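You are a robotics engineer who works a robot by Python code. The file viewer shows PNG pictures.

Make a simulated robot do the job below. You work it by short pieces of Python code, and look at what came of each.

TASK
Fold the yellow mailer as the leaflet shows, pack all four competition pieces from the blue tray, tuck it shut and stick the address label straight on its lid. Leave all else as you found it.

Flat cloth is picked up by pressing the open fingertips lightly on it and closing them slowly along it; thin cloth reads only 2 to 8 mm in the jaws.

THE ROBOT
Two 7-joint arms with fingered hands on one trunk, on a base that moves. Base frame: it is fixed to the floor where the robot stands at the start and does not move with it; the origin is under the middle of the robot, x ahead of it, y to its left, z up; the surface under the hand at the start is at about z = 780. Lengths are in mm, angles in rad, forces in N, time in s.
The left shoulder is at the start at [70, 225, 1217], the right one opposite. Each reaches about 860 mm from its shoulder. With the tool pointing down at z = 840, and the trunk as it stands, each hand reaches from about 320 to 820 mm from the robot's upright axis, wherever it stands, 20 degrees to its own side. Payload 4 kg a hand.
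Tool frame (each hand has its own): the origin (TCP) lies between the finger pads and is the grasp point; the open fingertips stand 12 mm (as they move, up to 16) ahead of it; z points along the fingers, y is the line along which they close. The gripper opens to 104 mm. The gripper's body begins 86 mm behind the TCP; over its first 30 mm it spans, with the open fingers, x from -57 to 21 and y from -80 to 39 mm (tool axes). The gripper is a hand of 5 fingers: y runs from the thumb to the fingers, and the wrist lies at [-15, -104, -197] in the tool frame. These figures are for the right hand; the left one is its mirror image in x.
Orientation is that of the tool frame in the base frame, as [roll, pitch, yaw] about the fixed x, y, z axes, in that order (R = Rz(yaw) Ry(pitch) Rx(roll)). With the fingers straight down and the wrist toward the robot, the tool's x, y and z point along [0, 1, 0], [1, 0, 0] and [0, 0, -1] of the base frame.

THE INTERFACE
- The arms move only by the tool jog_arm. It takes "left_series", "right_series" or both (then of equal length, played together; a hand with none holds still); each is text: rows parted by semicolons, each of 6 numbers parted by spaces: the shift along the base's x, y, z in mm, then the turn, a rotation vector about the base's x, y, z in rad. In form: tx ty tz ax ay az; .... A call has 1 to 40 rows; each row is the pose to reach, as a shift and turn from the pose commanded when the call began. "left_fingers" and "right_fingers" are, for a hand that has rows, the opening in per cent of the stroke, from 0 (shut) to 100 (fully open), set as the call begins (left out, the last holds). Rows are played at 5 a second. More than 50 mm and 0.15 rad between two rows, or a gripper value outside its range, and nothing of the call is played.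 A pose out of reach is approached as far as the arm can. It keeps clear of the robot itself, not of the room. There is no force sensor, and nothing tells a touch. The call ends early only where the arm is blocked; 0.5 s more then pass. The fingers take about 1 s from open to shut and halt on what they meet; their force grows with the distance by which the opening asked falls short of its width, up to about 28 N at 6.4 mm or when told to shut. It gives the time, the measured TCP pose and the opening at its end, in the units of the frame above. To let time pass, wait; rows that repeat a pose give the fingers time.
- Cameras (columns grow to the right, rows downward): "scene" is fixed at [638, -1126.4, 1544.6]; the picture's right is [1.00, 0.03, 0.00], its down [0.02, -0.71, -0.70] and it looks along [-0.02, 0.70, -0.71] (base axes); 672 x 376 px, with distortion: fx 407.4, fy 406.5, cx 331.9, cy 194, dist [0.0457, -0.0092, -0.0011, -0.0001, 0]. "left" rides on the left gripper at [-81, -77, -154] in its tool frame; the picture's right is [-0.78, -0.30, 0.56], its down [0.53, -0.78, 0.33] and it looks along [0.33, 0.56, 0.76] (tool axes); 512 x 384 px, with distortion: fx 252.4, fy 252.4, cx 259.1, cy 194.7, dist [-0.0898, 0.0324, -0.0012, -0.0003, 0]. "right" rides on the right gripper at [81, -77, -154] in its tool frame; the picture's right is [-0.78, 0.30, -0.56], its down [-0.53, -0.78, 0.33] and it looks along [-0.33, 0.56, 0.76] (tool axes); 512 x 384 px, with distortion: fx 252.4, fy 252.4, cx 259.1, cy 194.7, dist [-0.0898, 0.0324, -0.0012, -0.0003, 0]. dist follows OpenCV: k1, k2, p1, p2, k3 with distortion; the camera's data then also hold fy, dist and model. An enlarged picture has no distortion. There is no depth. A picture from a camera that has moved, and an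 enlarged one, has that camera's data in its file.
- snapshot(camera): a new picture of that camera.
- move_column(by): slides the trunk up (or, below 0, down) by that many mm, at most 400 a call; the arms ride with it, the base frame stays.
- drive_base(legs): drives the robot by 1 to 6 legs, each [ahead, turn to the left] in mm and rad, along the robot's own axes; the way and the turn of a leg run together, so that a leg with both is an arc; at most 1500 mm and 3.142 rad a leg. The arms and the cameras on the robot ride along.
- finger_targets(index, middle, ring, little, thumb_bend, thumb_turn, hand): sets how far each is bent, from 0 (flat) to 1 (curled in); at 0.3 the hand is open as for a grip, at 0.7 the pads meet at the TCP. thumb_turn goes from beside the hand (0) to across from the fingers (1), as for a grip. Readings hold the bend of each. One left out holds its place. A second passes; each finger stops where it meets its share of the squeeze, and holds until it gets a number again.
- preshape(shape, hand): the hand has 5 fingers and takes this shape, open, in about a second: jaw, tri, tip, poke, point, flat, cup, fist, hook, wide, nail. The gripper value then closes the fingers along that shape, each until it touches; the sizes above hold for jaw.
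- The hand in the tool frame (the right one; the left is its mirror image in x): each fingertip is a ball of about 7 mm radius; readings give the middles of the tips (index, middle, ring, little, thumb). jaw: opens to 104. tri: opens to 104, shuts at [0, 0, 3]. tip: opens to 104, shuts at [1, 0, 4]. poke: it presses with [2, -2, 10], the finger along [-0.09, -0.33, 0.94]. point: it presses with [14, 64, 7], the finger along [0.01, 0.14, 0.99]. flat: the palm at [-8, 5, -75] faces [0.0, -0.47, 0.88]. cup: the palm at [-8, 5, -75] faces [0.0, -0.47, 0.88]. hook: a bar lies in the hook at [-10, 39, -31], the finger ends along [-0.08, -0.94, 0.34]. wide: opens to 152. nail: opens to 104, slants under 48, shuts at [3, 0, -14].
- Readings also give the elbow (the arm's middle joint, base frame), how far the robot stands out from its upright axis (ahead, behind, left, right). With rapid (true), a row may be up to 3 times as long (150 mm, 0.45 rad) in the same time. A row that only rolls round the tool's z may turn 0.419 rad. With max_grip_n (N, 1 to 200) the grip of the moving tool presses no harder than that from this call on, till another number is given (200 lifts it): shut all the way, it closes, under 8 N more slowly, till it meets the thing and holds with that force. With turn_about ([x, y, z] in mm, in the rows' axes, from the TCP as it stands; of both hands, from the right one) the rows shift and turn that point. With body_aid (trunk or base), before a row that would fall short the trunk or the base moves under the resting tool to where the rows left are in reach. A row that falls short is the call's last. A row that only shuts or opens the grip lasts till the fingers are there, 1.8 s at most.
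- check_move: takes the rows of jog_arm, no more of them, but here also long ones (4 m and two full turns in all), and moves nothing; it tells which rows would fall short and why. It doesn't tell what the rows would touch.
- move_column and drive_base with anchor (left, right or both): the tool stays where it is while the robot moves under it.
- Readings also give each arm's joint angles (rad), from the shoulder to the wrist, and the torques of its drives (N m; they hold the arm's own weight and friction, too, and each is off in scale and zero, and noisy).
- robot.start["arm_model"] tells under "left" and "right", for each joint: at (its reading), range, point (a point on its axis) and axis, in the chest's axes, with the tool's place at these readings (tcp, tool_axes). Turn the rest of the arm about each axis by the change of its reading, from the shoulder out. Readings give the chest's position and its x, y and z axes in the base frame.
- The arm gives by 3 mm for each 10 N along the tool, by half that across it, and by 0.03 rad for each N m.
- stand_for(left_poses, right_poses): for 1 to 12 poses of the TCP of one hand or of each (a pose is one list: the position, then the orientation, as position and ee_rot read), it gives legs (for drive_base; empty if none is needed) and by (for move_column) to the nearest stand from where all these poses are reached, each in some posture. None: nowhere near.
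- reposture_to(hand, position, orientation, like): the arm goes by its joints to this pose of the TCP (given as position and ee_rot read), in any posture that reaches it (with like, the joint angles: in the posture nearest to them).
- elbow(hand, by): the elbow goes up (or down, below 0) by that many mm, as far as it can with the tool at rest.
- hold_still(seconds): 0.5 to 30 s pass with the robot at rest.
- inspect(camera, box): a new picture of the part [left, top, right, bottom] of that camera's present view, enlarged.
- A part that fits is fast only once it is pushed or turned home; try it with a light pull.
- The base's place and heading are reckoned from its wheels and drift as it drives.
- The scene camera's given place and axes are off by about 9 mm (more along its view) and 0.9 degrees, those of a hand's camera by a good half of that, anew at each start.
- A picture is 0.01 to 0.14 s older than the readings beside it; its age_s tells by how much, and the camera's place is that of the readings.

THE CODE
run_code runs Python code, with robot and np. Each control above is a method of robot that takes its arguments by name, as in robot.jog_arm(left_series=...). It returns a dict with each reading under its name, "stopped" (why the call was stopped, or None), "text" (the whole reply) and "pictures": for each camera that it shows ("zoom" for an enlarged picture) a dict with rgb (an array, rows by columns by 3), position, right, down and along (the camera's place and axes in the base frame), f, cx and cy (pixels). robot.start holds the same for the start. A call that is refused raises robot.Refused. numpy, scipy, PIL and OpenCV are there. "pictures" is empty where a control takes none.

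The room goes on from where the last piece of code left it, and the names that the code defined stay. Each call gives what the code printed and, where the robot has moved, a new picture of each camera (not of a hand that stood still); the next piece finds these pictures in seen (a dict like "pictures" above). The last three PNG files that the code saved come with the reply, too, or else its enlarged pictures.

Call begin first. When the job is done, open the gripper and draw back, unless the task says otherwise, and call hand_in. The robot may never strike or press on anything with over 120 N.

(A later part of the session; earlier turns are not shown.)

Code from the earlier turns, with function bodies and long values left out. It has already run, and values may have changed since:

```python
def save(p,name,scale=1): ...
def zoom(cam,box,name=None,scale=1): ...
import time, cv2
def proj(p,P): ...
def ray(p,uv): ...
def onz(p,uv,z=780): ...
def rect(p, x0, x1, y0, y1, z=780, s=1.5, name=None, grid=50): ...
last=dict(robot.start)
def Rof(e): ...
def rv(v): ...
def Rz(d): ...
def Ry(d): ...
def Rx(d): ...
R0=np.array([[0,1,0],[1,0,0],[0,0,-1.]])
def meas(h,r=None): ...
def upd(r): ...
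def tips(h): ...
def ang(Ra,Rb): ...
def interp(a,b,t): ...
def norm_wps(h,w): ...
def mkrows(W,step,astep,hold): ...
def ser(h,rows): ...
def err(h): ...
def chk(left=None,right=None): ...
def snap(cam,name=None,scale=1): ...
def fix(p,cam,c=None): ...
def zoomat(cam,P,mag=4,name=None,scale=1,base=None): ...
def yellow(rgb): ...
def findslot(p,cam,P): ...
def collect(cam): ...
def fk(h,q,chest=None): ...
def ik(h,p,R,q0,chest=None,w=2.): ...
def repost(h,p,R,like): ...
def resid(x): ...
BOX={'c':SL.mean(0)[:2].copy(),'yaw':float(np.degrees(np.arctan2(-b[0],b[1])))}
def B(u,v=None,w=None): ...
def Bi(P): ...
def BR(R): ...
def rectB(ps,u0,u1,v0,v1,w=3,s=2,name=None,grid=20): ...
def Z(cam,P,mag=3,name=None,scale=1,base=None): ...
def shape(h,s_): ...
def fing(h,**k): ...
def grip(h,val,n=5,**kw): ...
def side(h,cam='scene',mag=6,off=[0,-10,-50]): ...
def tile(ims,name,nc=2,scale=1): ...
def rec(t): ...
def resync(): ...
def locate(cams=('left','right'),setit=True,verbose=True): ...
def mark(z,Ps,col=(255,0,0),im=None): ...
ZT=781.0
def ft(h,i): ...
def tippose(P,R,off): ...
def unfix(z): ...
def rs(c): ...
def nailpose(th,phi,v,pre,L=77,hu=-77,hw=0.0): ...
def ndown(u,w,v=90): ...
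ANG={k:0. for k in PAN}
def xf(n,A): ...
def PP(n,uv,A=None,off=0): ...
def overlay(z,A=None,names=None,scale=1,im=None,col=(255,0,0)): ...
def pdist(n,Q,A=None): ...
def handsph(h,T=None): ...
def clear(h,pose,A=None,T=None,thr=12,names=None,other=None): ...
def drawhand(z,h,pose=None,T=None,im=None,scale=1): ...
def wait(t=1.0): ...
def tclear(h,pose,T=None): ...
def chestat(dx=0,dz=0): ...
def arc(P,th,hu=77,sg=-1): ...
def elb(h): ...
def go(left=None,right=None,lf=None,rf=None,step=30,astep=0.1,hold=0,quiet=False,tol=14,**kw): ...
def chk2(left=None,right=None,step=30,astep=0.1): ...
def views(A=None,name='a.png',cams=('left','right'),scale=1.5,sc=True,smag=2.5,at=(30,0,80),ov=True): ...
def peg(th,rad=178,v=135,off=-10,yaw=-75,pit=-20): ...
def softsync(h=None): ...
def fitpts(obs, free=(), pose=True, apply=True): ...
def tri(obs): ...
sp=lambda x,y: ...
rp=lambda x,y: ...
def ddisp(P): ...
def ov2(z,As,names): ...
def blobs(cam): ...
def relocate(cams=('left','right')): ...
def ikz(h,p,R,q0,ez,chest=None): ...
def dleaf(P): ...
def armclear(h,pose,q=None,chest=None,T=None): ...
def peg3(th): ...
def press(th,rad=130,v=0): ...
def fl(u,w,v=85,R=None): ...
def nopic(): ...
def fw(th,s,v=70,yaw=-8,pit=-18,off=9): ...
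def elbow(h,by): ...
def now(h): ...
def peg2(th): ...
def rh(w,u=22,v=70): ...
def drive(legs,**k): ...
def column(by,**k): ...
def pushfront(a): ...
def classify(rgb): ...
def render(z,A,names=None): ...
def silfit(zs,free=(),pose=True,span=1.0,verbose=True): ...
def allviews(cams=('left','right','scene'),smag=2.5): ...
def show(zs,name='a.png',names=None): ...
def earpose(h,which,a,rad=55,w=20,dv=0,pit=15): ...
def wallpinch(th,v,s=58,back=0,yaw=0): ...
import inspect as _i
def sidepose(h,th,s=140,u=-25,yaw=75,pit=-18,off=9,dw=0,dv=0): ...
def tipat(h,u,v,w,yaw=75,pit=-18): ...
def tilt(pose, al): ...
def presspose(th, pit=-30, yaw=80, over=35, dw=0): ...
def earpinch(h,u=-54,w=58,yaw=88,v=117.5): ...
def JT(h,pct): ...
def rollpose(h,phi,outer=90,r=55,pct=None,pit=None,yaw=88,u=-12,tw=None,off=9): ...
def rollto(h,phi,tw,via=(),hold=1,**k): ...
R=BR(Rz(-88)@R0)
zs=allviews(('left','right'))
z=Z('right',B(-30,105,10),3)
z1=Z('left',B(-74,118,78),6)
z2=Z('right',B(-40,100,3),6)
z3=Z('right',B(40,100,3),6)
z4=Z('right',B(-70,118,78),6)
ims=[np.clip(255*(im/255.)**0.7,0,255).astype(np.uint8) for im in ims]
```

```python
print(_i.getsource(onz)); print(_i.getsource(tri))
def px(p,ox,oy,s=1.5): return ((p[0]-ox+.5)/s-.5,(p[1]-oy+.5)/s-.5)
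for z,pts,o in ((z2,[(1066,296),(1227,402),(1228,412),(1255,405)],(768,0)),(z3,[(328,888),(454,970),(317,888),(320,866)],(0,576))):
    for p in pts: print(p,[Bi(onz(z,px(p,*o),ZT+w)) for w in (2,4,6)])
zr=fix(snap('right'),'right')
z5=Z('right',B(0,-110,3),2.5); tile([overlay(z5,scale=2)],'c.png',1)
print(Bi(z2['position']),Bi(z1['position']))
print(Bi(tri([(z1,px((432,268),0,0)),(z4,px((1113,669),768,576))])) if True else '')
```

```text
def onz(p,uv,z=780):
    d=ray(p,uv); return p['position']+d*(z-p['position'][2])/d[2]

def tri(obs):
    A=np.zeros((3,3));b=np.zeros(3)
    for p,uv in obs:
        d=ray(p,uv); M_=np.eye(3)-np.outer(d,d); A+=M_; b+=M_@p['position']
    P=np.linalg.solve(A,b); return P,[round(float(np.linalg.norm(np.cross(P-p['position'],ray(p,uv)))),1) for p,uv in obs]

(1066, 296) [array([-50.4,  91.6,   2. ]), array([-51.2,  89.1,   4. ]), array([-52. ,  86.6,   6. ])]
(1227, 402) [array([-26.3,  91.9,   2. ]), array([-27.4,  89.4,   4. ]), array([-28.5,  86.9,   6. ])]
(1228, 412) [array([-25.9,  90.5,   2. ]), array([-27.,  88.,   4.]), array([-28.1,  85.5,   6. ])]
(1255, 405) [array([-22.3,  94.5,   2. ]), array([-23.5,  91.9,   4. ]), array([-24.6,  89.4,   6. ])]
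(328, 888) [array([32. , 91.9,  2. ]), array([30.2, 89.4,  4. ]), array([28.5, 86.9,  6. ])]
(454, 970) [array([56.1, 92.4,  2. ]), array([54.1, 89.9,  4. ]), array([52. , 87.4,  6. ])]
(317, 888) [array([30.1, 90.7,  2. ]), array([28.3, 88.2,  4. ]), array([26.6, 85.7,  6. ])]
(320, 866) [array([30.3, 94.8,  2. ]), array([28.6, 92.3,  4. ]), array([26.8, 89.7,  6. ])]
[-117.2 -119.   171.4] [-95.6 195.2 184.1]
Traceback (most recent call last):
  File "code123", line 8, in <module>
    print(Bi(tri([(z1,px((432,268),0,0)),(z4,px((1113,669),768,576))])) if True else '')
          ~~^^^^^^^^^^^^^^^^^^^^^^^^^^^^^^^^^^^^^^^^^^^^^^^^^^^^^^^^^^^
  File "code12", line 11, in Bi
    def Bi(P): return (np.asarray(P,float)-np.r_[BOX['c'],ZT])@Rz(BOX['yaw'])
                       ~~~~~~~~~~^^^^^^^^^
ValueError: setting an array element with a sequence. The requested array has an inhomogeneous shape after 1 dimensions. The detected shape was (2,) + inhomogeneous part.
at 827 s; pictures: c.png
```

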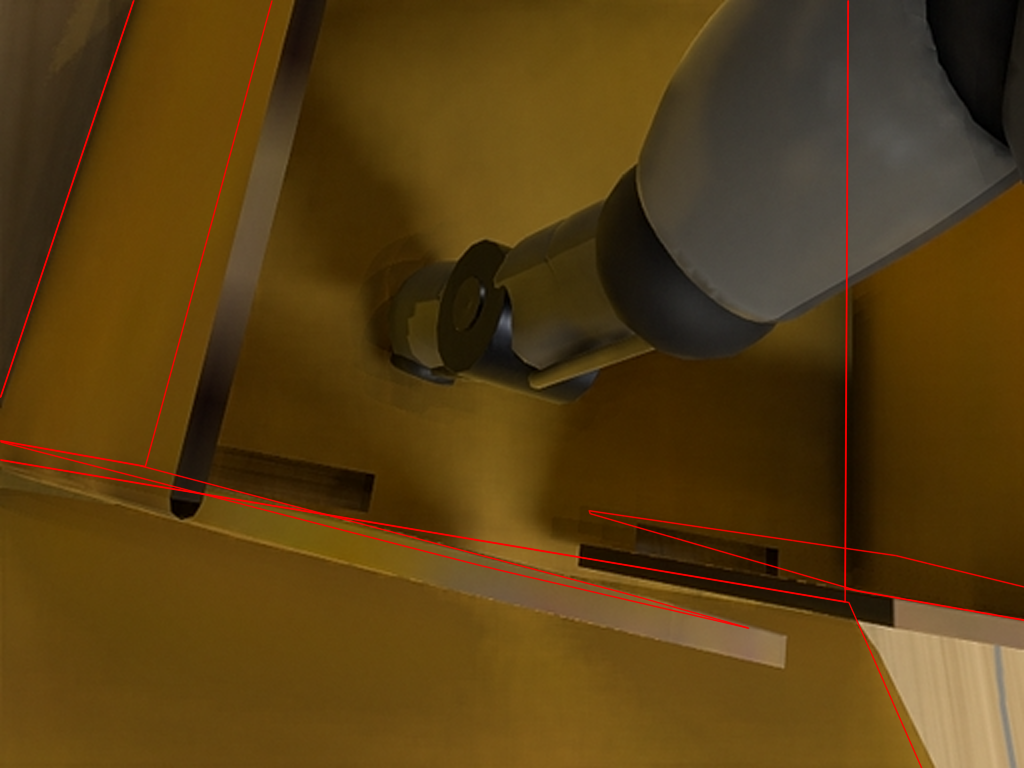

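```python
def tabview(h='right',sv=1,name='c.png'):
    z=Z(h,B(0,sv*100,3),2.5); im=cv2.resize(z['rgb'],None,fx=2,fy=2,interpolation=cv2.INTER_CUBIC)
    im=np.clip(255*(im/255.)**0.75,0,255).astype(np.uint8)
    for v,col in ((90,(255,0,0)),(100,(0,255,0)),(113,(0,0,255))):
        for u in (-53,-28,28,53):
            q=(proj(z,B(u,sv*v,4))+.5)*2-.5; cv2.circle(im,tuple(np.int32(q)),3,col,-1)
    tile([im],name,1); return z
go(left=[(B(-12,115,39),BR(Rz(-88)@R0))],step=2,hold=2,max_grip_n=200,lf=0)
print(Bi(tips('left')))
go(left=[(B(-12,115,39),BR(Rz(-88)@Ry(-8)@R0))],astep=0.03,hold=2)
print(Bi(tips('left')))
z=tabview()
```

```text
left B [-13.1 114.2  37.5] err [-1.1 -0.8 -1.5] [-0.5  0.2 -0.4] w 20.7 elbow [437.0, 318.4, 1055.9]
[[-18.4  97.1  33.8]
 [ -2.   96.5  34.6]
 [ 14.3  96.2  38.6]
 [ 29.   99.2  50.3]
 [-14.7 126.3  36.7]]
left B [-11.4 117.7  36.6] err [ 0.6  2.7 -2.4] [ 0.  -0.2 -0.2] w 12.6 elbow [424.5, 325.0, 1043.7]
[[-15.8 105.8  35.6]
 [ -0.  104.2  36.1]
 [ 16.4 103.9  39.4]
 [ 31.4 105.2  51.2]
 [-13.1 123.6  35.1]]
at 829 s; pictures: scene, left, c.png
```

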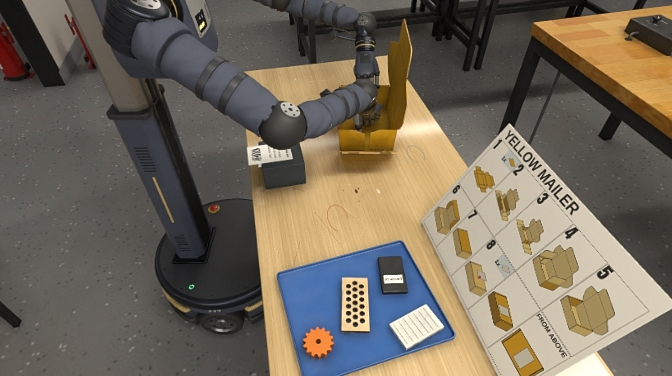

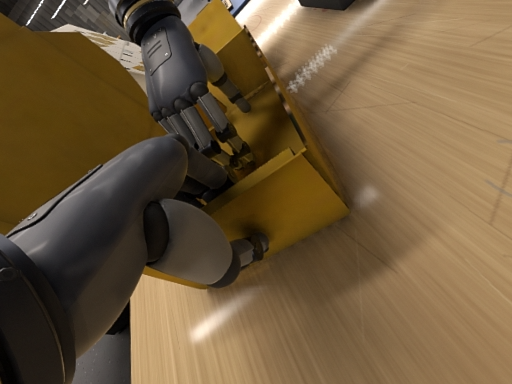

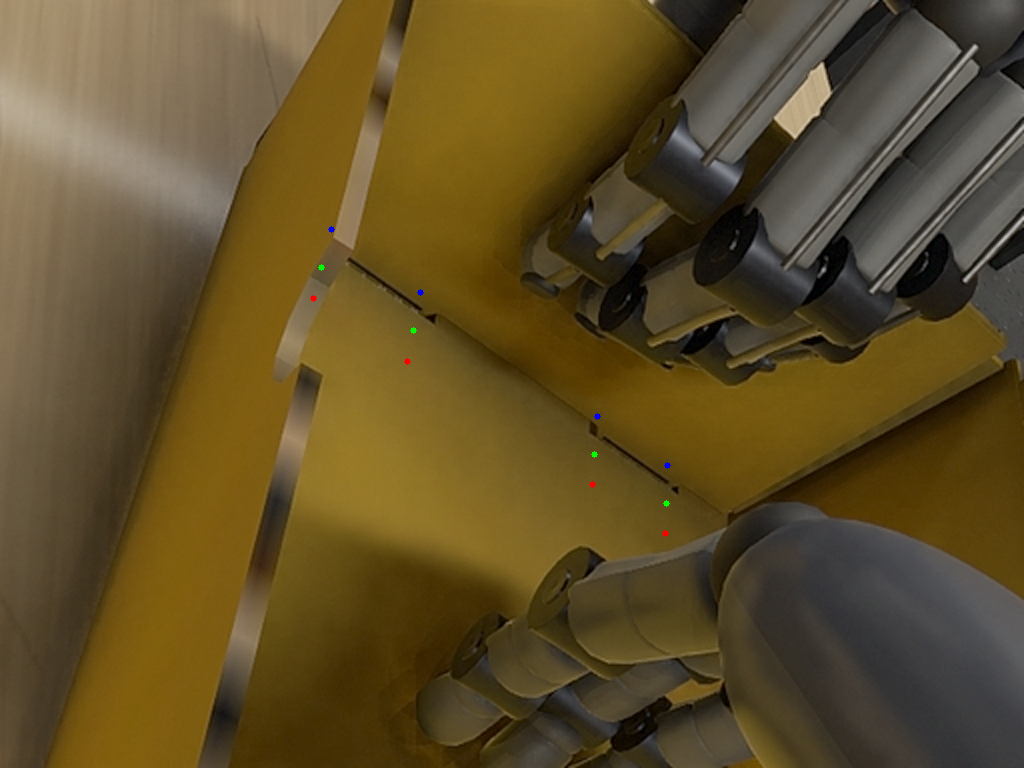

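```python
def gam(im,g=0.7): return np.clip(255*(im/255.)**g,0,255).astype(np.uint8)
def zz(lst,name='c.png',cols=2,s=1.5,g=0.7):
    zs=[Z(c,P,m) for c,P,m in lst]
    tile([gam(cv2.resize(z['rgb'],(int(512*s),int(z['rgb'].shape[0]*512/z['rgb'].shape[1]*s)),interpolation=cv2.INTER_CUBIC),g) for z in zs],name,cols); return zs
zz([('right',B(-38,110,3),6),('right',B(40,110,3),6)],'c.png')
go(left=[(B(-12,116,36),BR(Rz(-88)@Ry(-3)@R0))],astep=0.03,step=2,hold=3)
print(Bi(tips('left')))
grip('left',25,n=4)
print(Bi(tips('left')))
zz([('right',B(-38,110,3),6),('right',B(40,110,3),6)],'d.png')
```

```text
left B [-11.2 117.3  36.6] err [0.8 1.3 0.6] [-0.2 -0.1 -0.1] w 12.8 elbow [431.4, 321.9, 1048.0]
[[-15.6 105.5  34.6]
 [  0.2 103.9  35. ]
 [ 16.2 104.   38.3]
 [ 31.2 103.8  51.4]
 [-12.3 123.2  35.5]]
[[-18.   96.   33.8]
 [ -0.   97.2  35.3]
 [ 16.3  97.1  38.4]
 [ 30.7  96.8  52.1]
 [-13.2 137.2  34. ]]
at 833 s; pictures: scene, left, c.png, d.png
```

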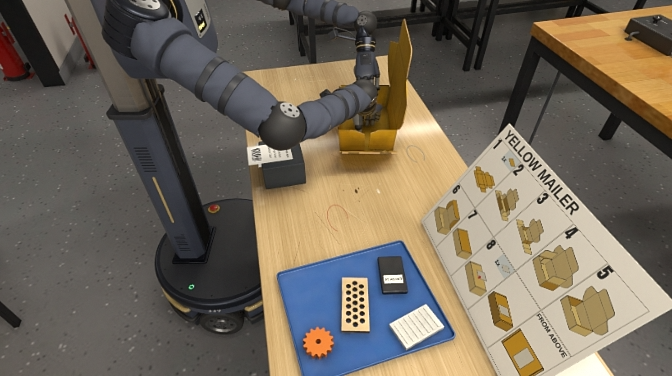

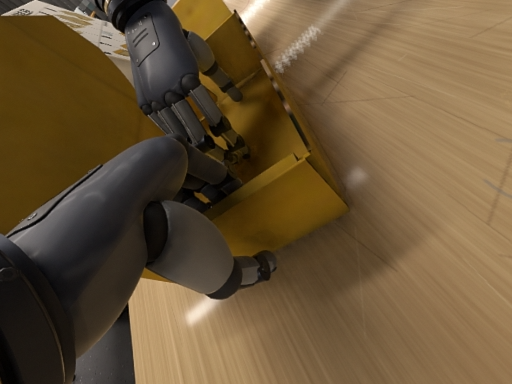

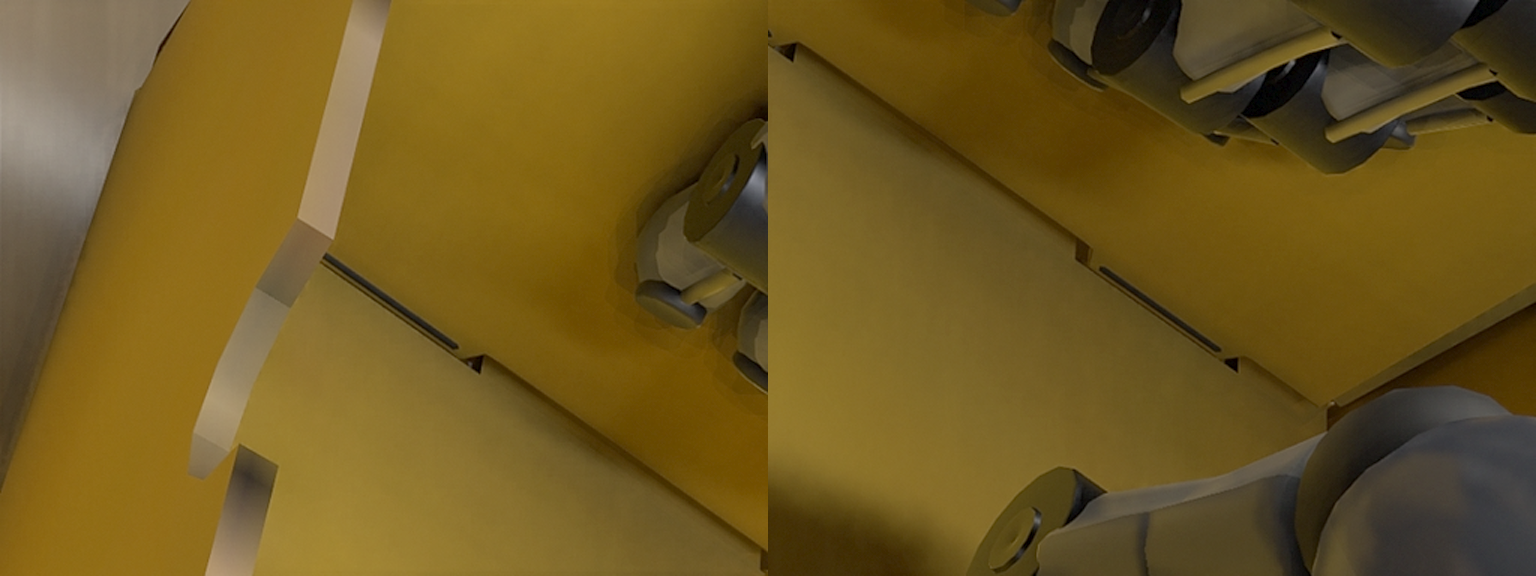

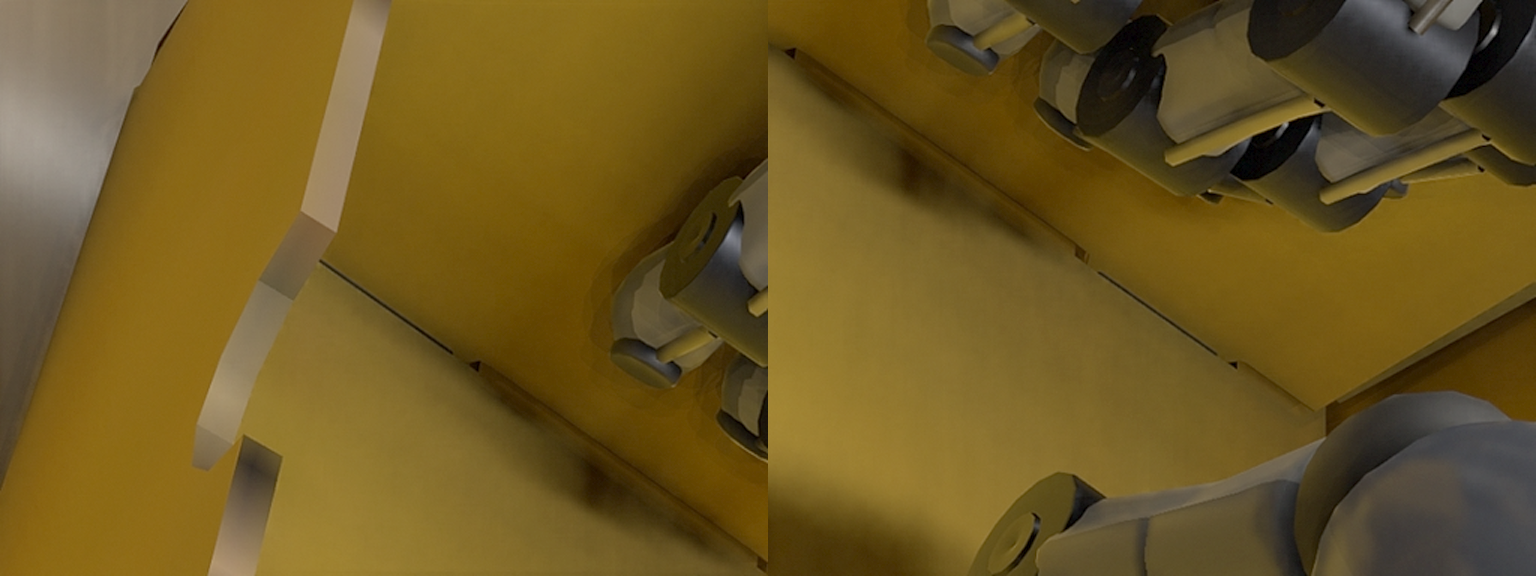

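```python
R=BR(Rz(-88)@R0)
grip('left',45,n=3)
go(left=[(B(-12,116,115),R)],step=15)
# fingertips onto the spine (middle of the wall)
t=JT('left',45)[1]
go(left=[(B(-12,117+t[1],108),R),(B(-12,117+t[1],98),R)],step=10,hold=1)
go(left=[(B(-12,117+t[1],90),R)],step=3,hold=3)
print(Bi(tips('left')))
zz([('right',B(-38,110,3),6),('right',B(40,110,3),6)],'c.png')
go(left=[(B(-12,117+t[1],150),R)],step=15)
zz([('right',B(-38,110,3),6),('right',B(40,110,3),6)],'d.png')
ANG.update(feL=90,beL=90,front=87,back=86)
zs=allviews(('left','right')); show(zs)
```

```text
left B [-12.  117.6 115.2] err [0.  1.6 0.2] [-0.  -0.1  0.2] w 46.3 elbow [437.9, 338.2, 1084.8]
left B [-11.8 146.   99.3] err [ 0.2 -1.4  1.3] [-0.1 -0.1  0.2] w 46.3 elbow [428.8, 345.4, 1077.3]
left B [-11.4 148.5  92.1] err [0.6 1.1 2.1] [-0.4 -0.1  0.2] w 46.9 elbow [428.3, 347.4, 1075.2]
[[-15.7 118.5  88. ]
 [  0.9 119.5  88.7]
 [ 17.4 118.8  92.3]
 [ 31.3 117.1 105.2]
 [-12.8 178.5  88.7]]
left B [-12.3 149.9 149.4] err [-0.3  2.5 -0.6] [-0.  -0.1 -0. ] w 47.2 elbow [433.6, 352.6, 1098.5]
at 840 s; pictures: scene, left, c.png, d.png, a.png
```

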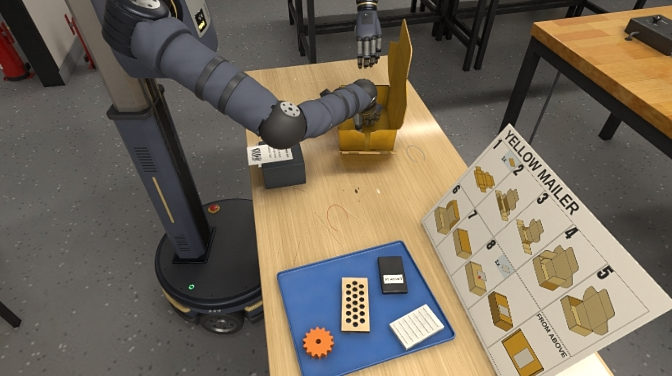

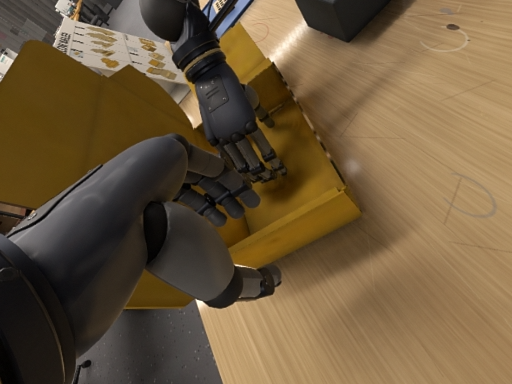

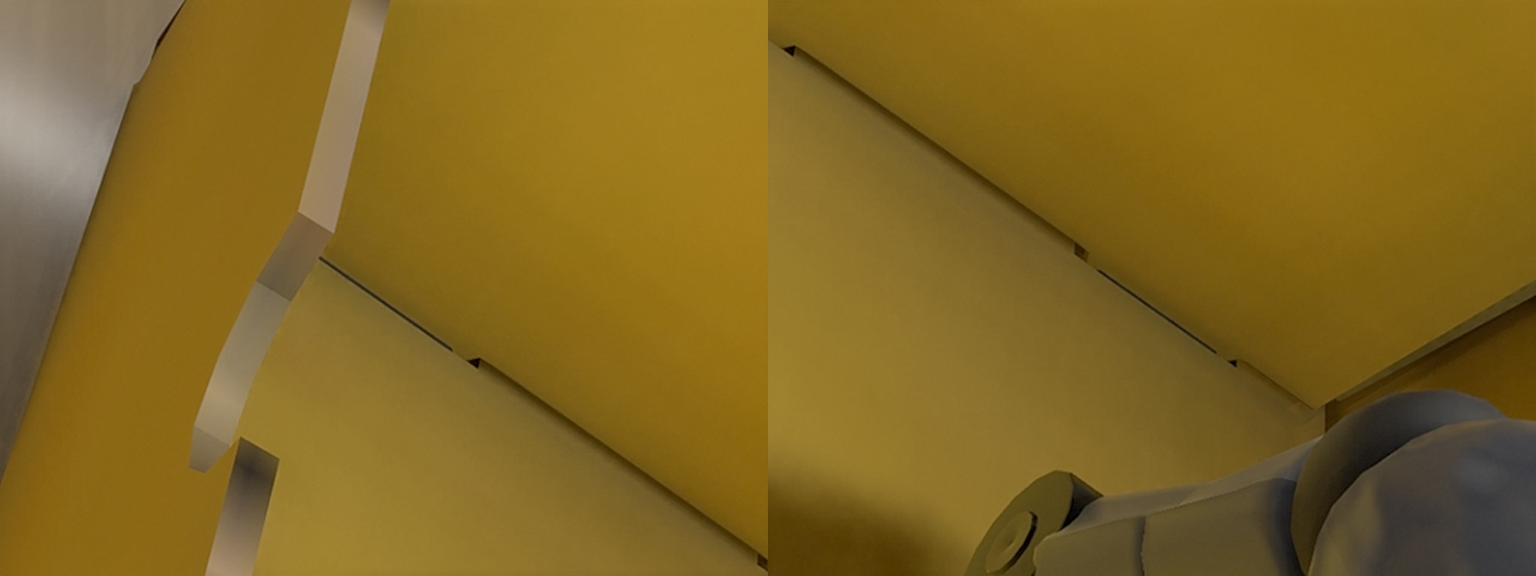

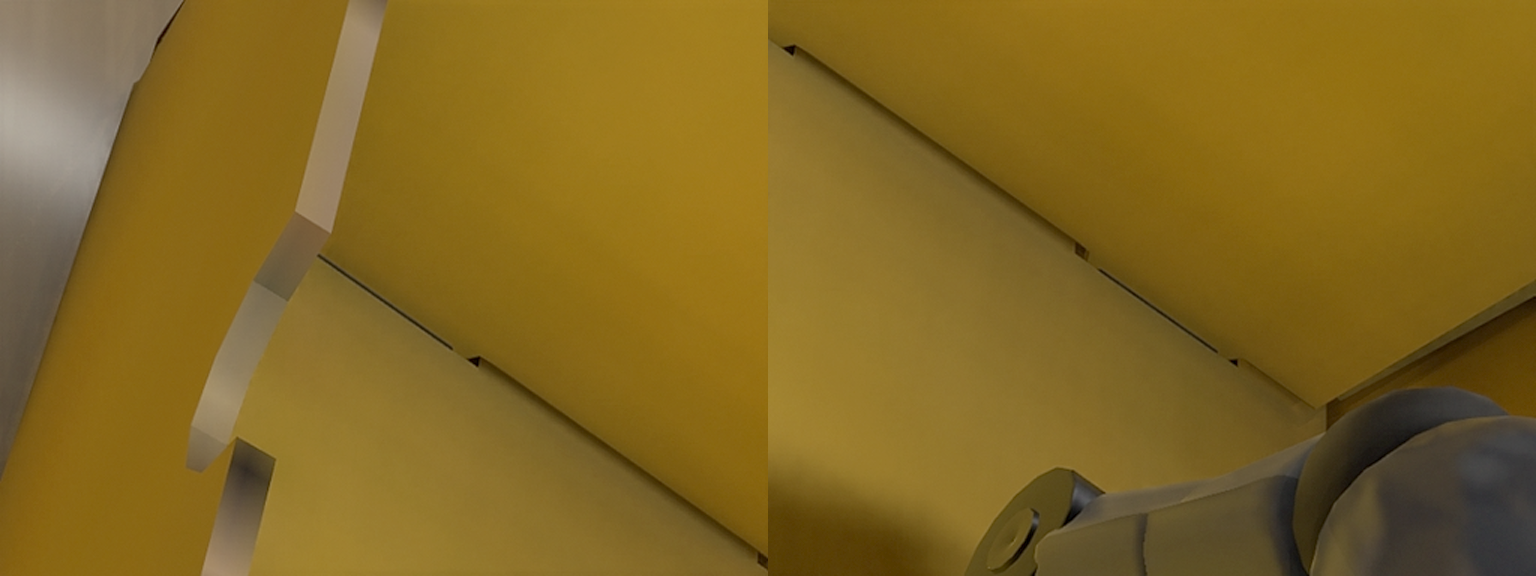

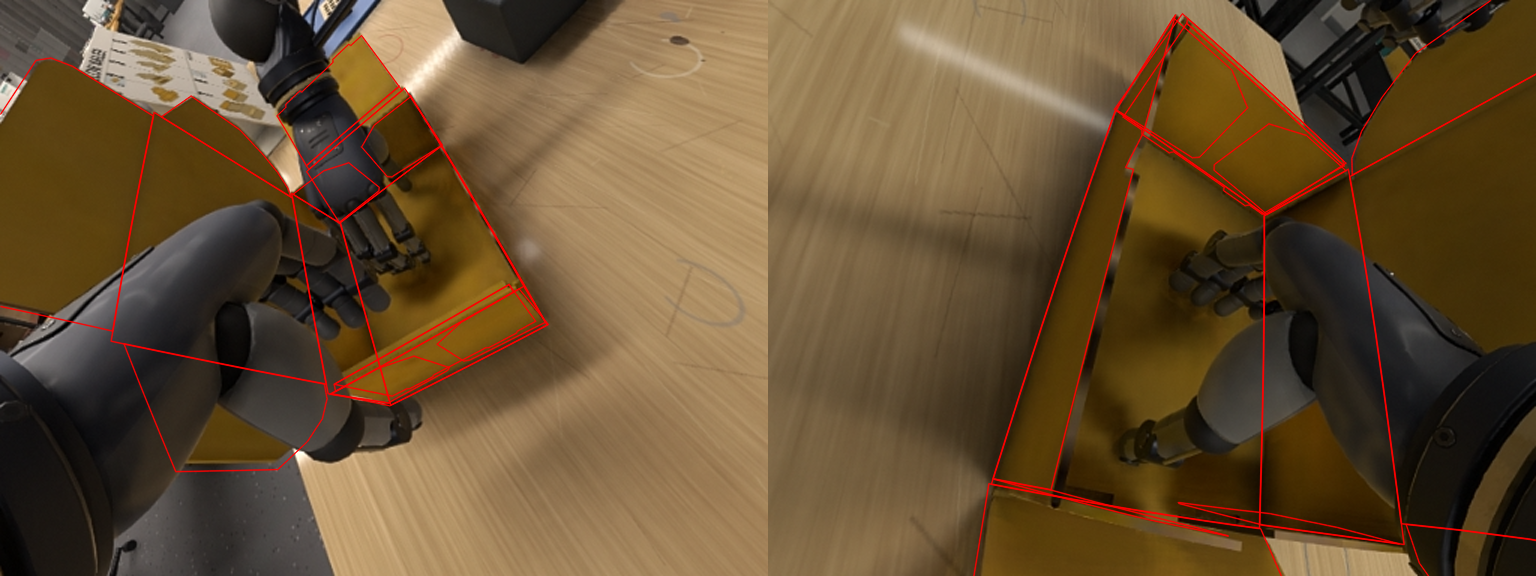

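```python
RHR=BR(Rz(80)@R0); RH=BR(Rz(-80)@R0); ANG['sideR']=33
go(right=[(B(-12,-44,40),RHR),(B(-15,-50,125),RHR),(B(-25,-200,160),RHR),(B(-35,-385,110),BR(Rz(80)@Ry(-18)@R0))],step=25)
shape('right','flat')
go(left=[(B(-12,42,120),RH),(B(-12,42,40),RH)],lf=80,right=[sidepose('right',22,s=137,u=-5,yaw=80,dv=55),sidepose('right',18,s=137,u=-5,yaw=80,dv=40)],step=20)
go(left=[(B(-12,42,6),RH)],step=7,hold=2)
print(clear('right',meas('right')), now('right'))
zs=allviews(); show(zs)
```

```text
right B [ -34.5 -385.5  111.5] err [ 0.5 -0.5  1.5] [ 0.1 -0.2 -0.2] w 83.5 elbow [368.5, -633.7, 1138.9]
left B [-10.6  43.9  39.9] err [ 1.4  1.9 -0.1] [0.2 0.3 0.1] w 82.7 elbow [452.5, 302.4, 1044.0]
right B [ -30.9 -385.3  -17.4] err [-0.4  0.7  0.5] [-0.  -0.1 -0.1] w 0.2 elbow [399.7, -592.6, 1071.8]
left B [-11.5  40.8  13. ] err [ 0.5 -1.2  7. ] [-0.7 -0.4  0.2] w 80.8 elbow [445.4, 289.3, 1031.2]
 ik 0 q4 1.07 q6 -1.09 elbow [ 396. -594. 1075.] disp: hand 120 fore 252 leaf 110
at 850 s; pictures: scene, right, left, a.png, s_a.png
```

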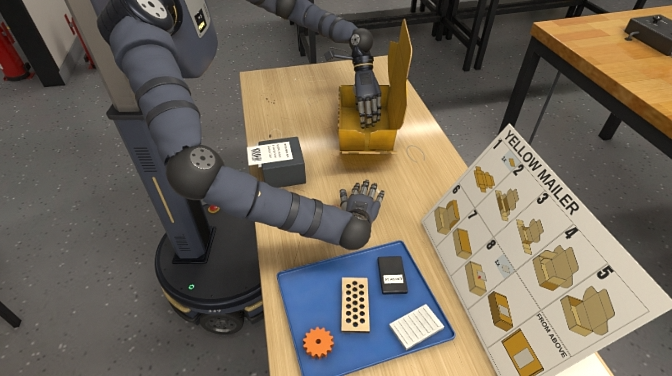

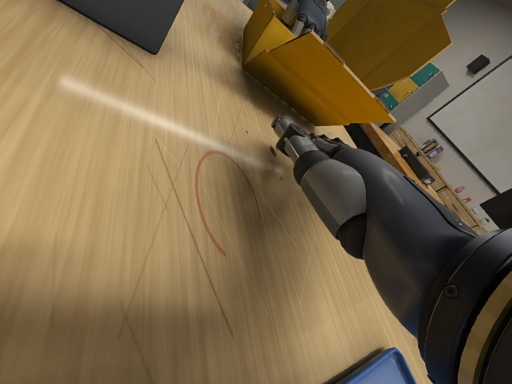

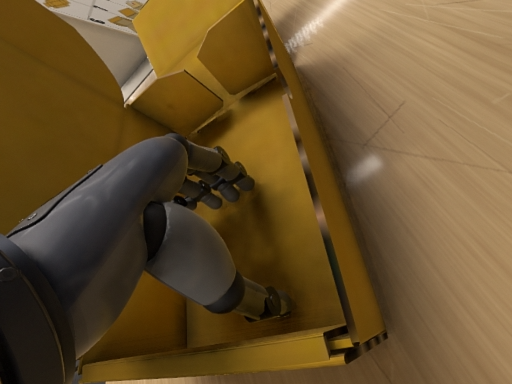

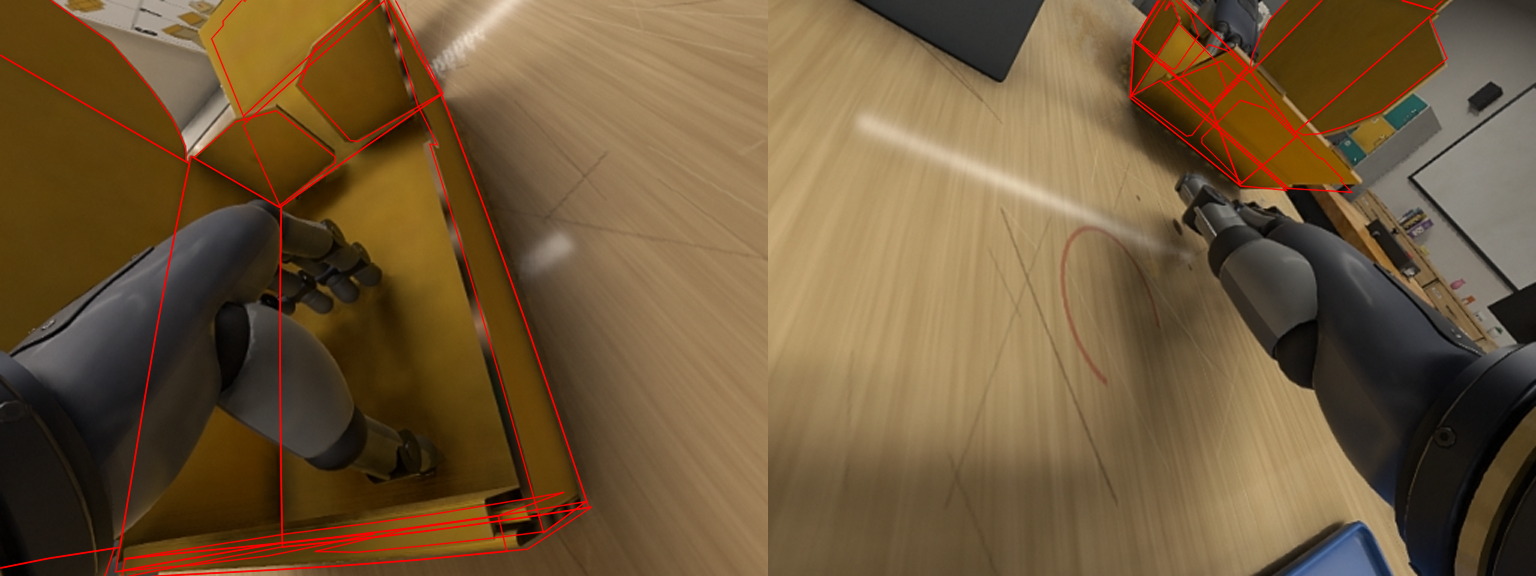

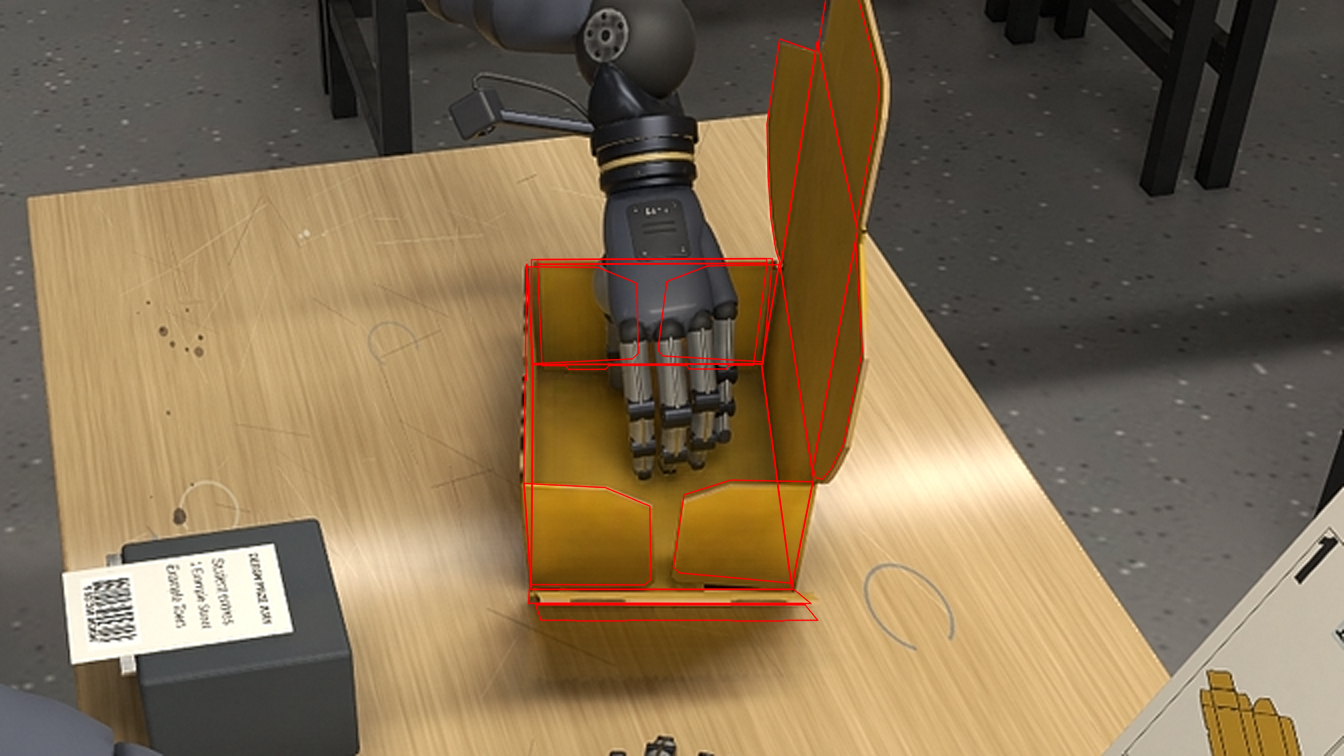

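```python
BOX['c']=np.array([709.,-44.]); ANG['sideR']=37
go(right=[sidepose('right',th,s=137,u=-4,yaw=80) for th in (22,30,40,50,60,70,80,87,94)],step=9,hold=4)
go(right=[sidepose('right',th,s=137,u=-3,yaw=80) for th in (85,75,65,55,48)]+[sidepose('right',48,s=137,u=-10,yaw=78,dv=40,dw=20)],step=14,hold=1)
go(right=[(B(-30,-330,100),BR(Rz(78)@Ry(-25)@R0))],step=20)
shape('right','jaw')
ANG.update(sideR=59,spR=0,inR=0)
p0=rollpose('right',0,42,pct=62,pit=-30,yaw=78)[0]
go(right=[p0],rf=62,step=20,hold=1)
print(np.array(last['right_fingertips']))
zs=allviews(('left','right')); show(zs,'b.png')
wp=[rollpose('right',phi,o,pct=62,pit=-30,yaw=y)[0] for phi,o,y in ((0,52,79),(0,61,80),(0,75,82),(0,90,84),(15,90,85),(30,90,86),(45,90,87),(60,90,88))]
print(chk2(right=wp)); print([armclear('right',p) for p in wp[::3]])
```

```text
right B [ -30.  -211.4   85.8] err [-0.5  0.9  0.1] [ 0.  -0.2 -0.1] w 0.2 elbow [422.8, -592.5, 1103.9]
right B [ -38.8 -350.9   64.5] err [-0.1 -0.5  0.3] [-0.1 -0.   0.2] w 0.2 elbow [378.0, -624.8, 1121.6]
right B [ -30.8 -330.6  100.5] err [-0.8 -0.6  0.5] [-0.2 -0.2  0.2] w 0.2 elbow [376.0, -622.2, 1117.9]
right B [ -19.1 -265.8   72.6] err [0.4 0.5 0.8] [-0.2 -0.2  0. ] w 65.4 elbow [396.4, -602.0, 1085.5]
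[[  6.7  39.2   3.9]
 [-10.7  40.2   3.8]
 [-28.4  39.3  -0.2]
 [-42.8  40.4 -13.3]
 [  0.5 -40.1   3.6]]
every row is in reach
['ik 0 q4 1.47 q6 -0.86 elbow [ 401. -599. 1090.] disp: hand 134 fore 200 leaf 179', 'ik 0 q4 1.55 q6 -0.79 elbow [ 441. -572. 1092.] disp: hand 135 fore 185 leaf 193', 'ik 0 q4 1.50 q6 -0.78 elbow [ 465. -545. 1082.] disp: hand 122 fore 167 leaf 187']
at 864 s; pictures: scene, right, b.png
```

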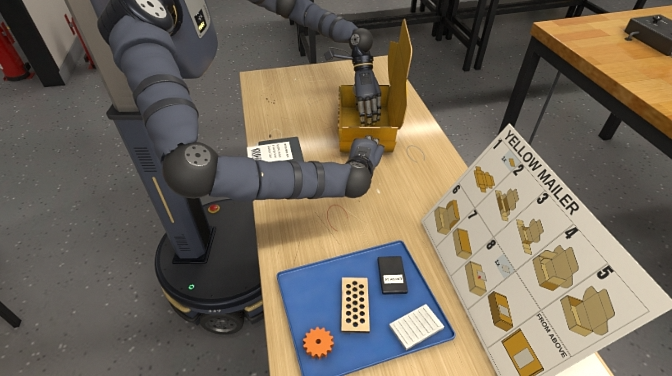

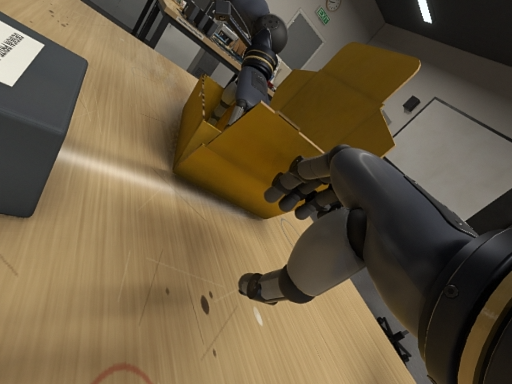

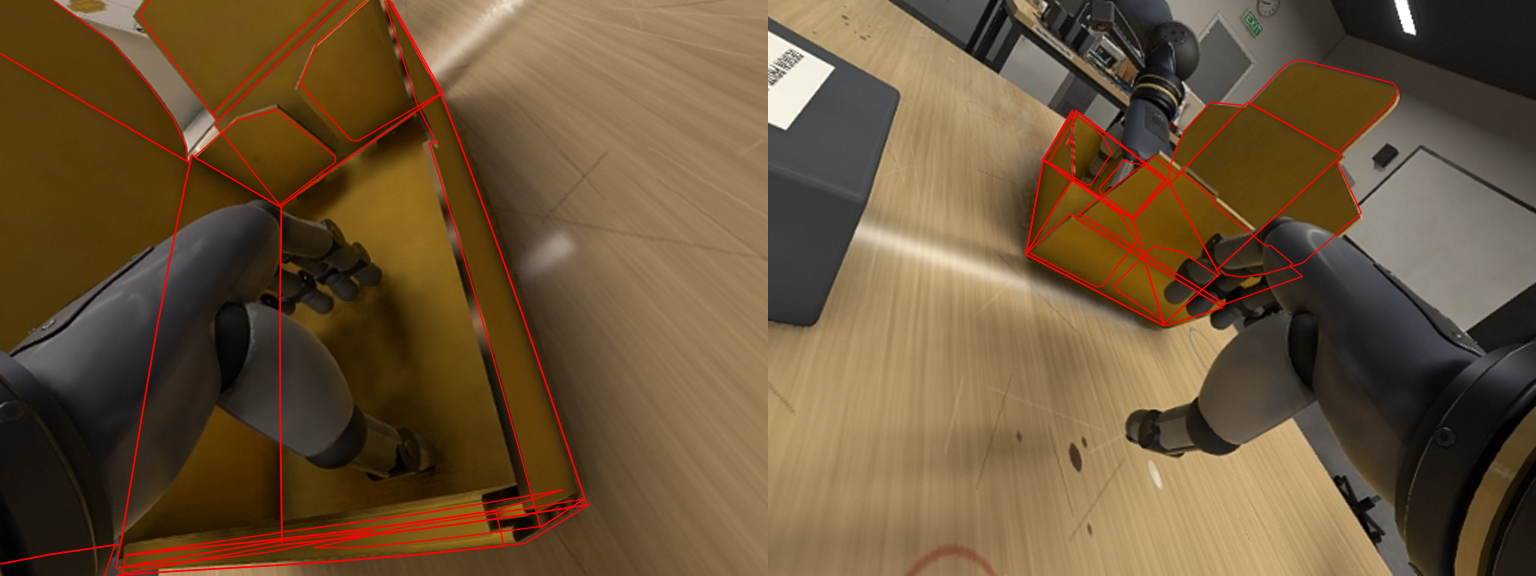

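```python
go(right=wp,step=8,hold=1)
rollto('right',90,55,via=[rollpose('right',75,pct=62,pit=-30)[0]])
rollto('right',105,52)
rollto('right',120,48,hold=2)
print(Bi(tips('right')))
zs=allviews(('left','right')); show(zs)
```

```text
right B [ -12.7 -110.1  106.3] err [0.6 0.7 2. ] [ 0.3 -0.2 -0.1] w 66.3 elbow [471.8, -536.4, 1069.4]
right B [-14.3 -98.1  77.6] err [-1.1 -0.4 -0.2] [ 0.2  0.1 -0.3] w 64.8 elbow [477.0, -523.5, 1058.0]
right B [-13.5 -98.1  69.6] err [-0.3 -1.4  0.7] [-0.  -0.1 -0.3] w 57.3 elbow [491.4, -518.5, 1085.0]
right B [-12.  -98.9  61. ] err [ 1.2 -1.3  1.4] [-0.1 -0.4 -0.3] w 51.9 elbow [505.4, -507.2, 1105.8]
[[ -16.7  -66.9   64.4]
 [   0.2  -64.9   64.4]
 [  16.7  -70.3   65.9]
 [  31.8  -72.7   79.4]
 [ -13.5 -131.2   51.3]]
at 874 s; pictures: scene, right, a.png
```

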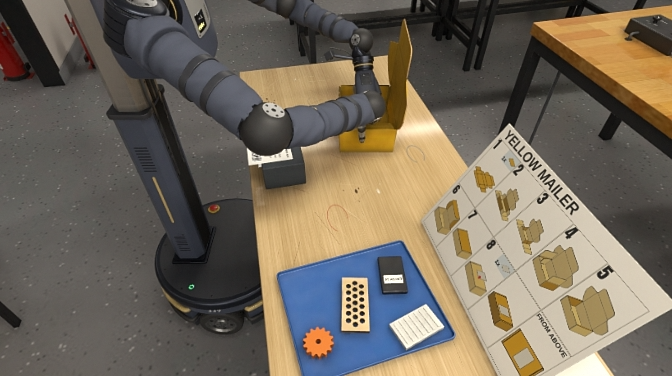

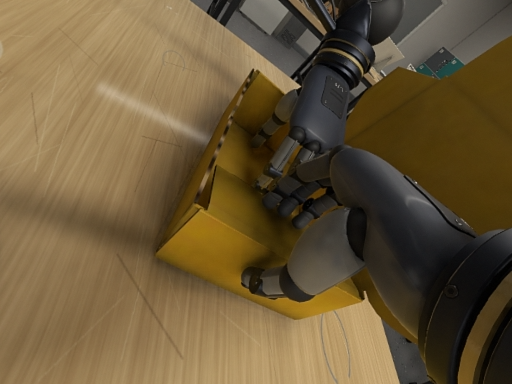

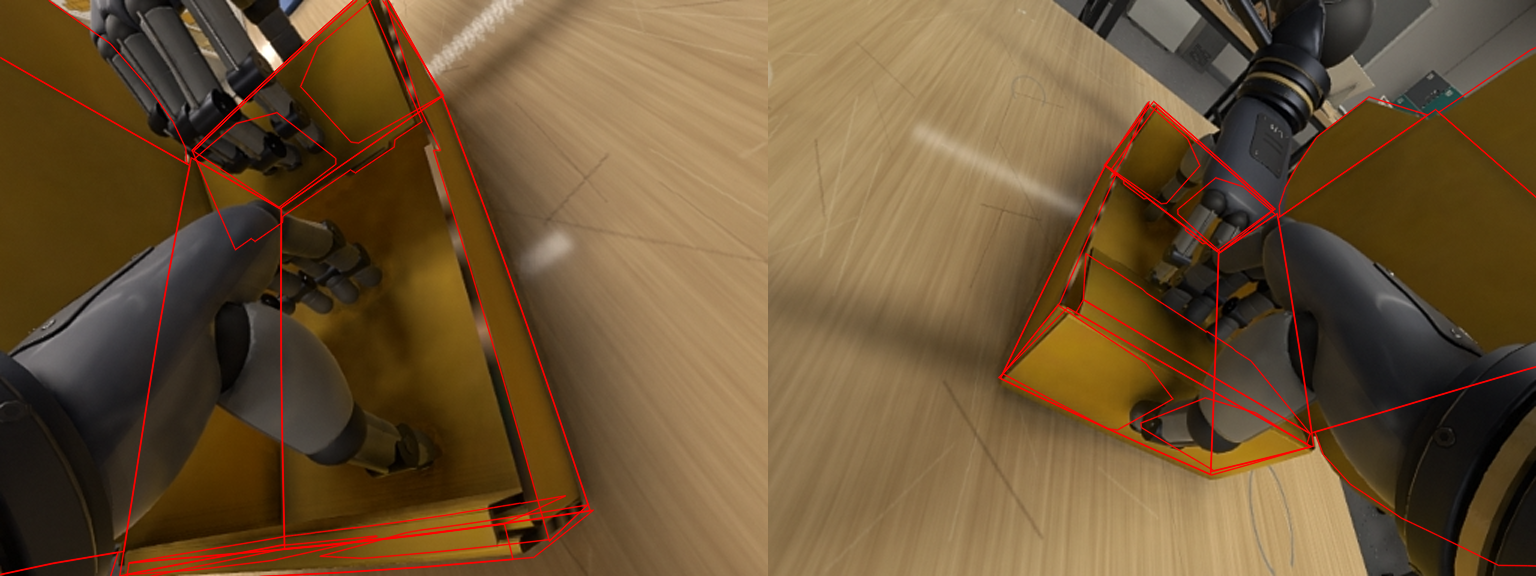

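```python
grip('right',52,n=1,max_grip_n=200)
rollto('right',135,42); rollto('right',150,35)
go(right=[(B(-12,-111,36),BR(Rz(88)@Ry(1)@R0))],rf=24,step=3,hold=2)
print(Bi(tips('right')))
go(right=[(B(-12,-114,37),BR(Rz(88)@Ry(1)@R0))],rf=0,step=3,hold=4)
print(Bi(tips('right')))
go(right=[(B(-12,-116,39),BR(Rz(88)@Ry(-8)@R0))],astep=0.03,hold=3)
print(Bi(tips('right')))
z=tabview('left',-1)
```

```text
right B [ -12.9 -101.7   50.2] err [ 0.1 -1.3  0.3] [ 0.3 -0.3 -0.2] w 45.0 elbow [516.1, -497.7, 1113.2]
right B [ -12.7 -107.3   41.8] err [ 0.2 -2.3  1.1] [-0.2 -0.3 -0.5] w 32.0 elbow [522.0, -492.1, 1120.3]
right B [ -12.4 -110.    37.9] err [-0.4  1.   1.9] [ 0.2 -0.2 -0.1] w 24.7 elbow [532.2, -483.7, 1131.7]
[[ -17.9  -90.7   33.9]
 [  -0.5  -91.4   34.5]
 [  15.8  -90.    37.7]
 [  30.4  -94.5   49.5]
 [ -12.7 -128.4   36.5]]
right B [ -13.2 -112.6   36.8] err [-1.2  1.4 -0.2] [ 0.2 -0.2  0. ] w 19.4 elbow [532.5, -484.1, 1129.5]
[[ -19.1  -97.    33.6]
 [  -1.8  -96.4   34.9]
 [  15.6  -97.    36.3]
 [  29.4  -98.9   48.9]
 [ -13.9 -126.7   35.2]]
right B [ -12.9 -117.5   37. ] err [-0.9 -1.5 -2. ] [-0.4 -0.1  0.2] w 9.9 elbow [513.3, -506.4, 1107.0]
[[ -19.3 -107.6   35.4]
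 [  -2.8 -106.6   35.1]
 [  16.2 -106.9   40. ]
 [  29.2 -106.8   50.1]
 [ -14.8 -125.7   34.7]]
at 882 s; pictures: scene, right, c.png
```

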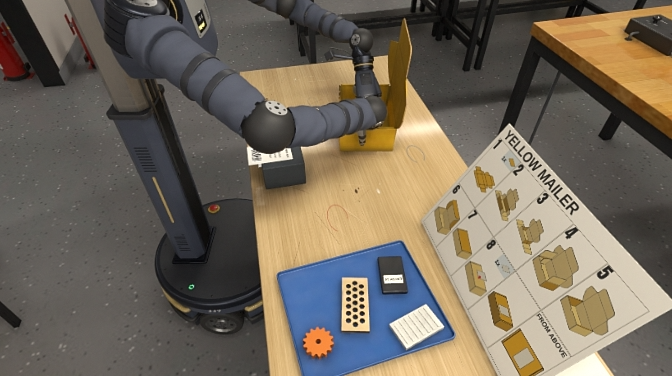

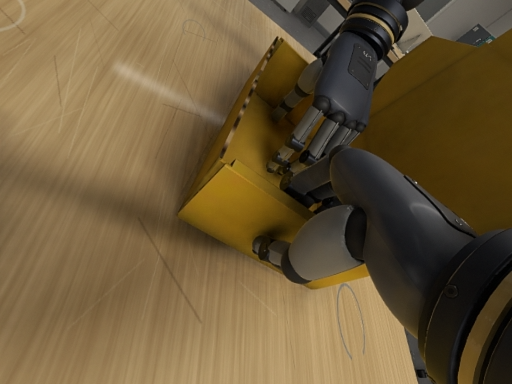

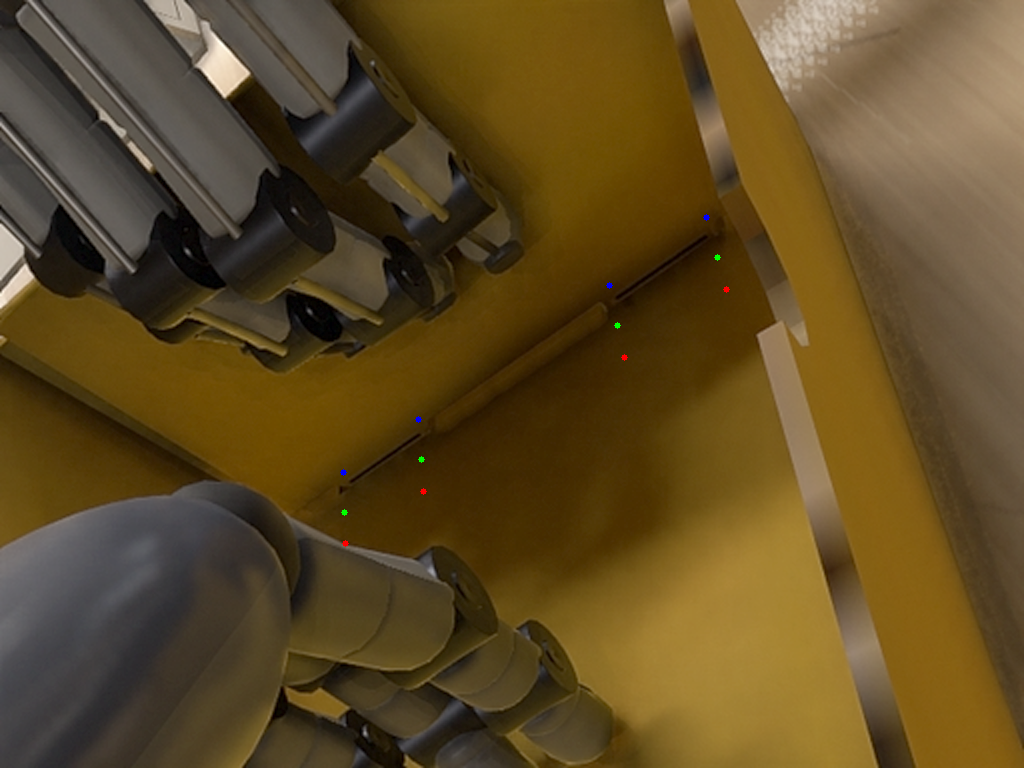

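```python
go(right=[(B(-12,-117,35.5),BR(Rz(88)@Ry(-3)@R0))],astep=0.03,step=2,hold=3)
grip('right',25,n=4)
print(Bi(tips('right')))
ANG.update(spR=90,inR=90,feR=90,beR=90)
zz([('left',B(-38,-110,3),6),('left',B(40,-110,3),6)],'d.png',g=0.55)
```

```text
right B [ -11.3 -115.7   36.7] err [0.7 1.3 1.2] [ 0.3 -0.5  0.1] w 10.2 elbow [520.6, -498.7, 1118.2]
[[ -17.4  -97.8   33.5]
 [  -0.6  -96.7   33. ]
 [  15.4  -97.5   37.3]
 [  31.4  -97.8   49.3]
 [ -13.  -138.1   32.6]]
at 885 s; pictures: scene, right, d.png
```

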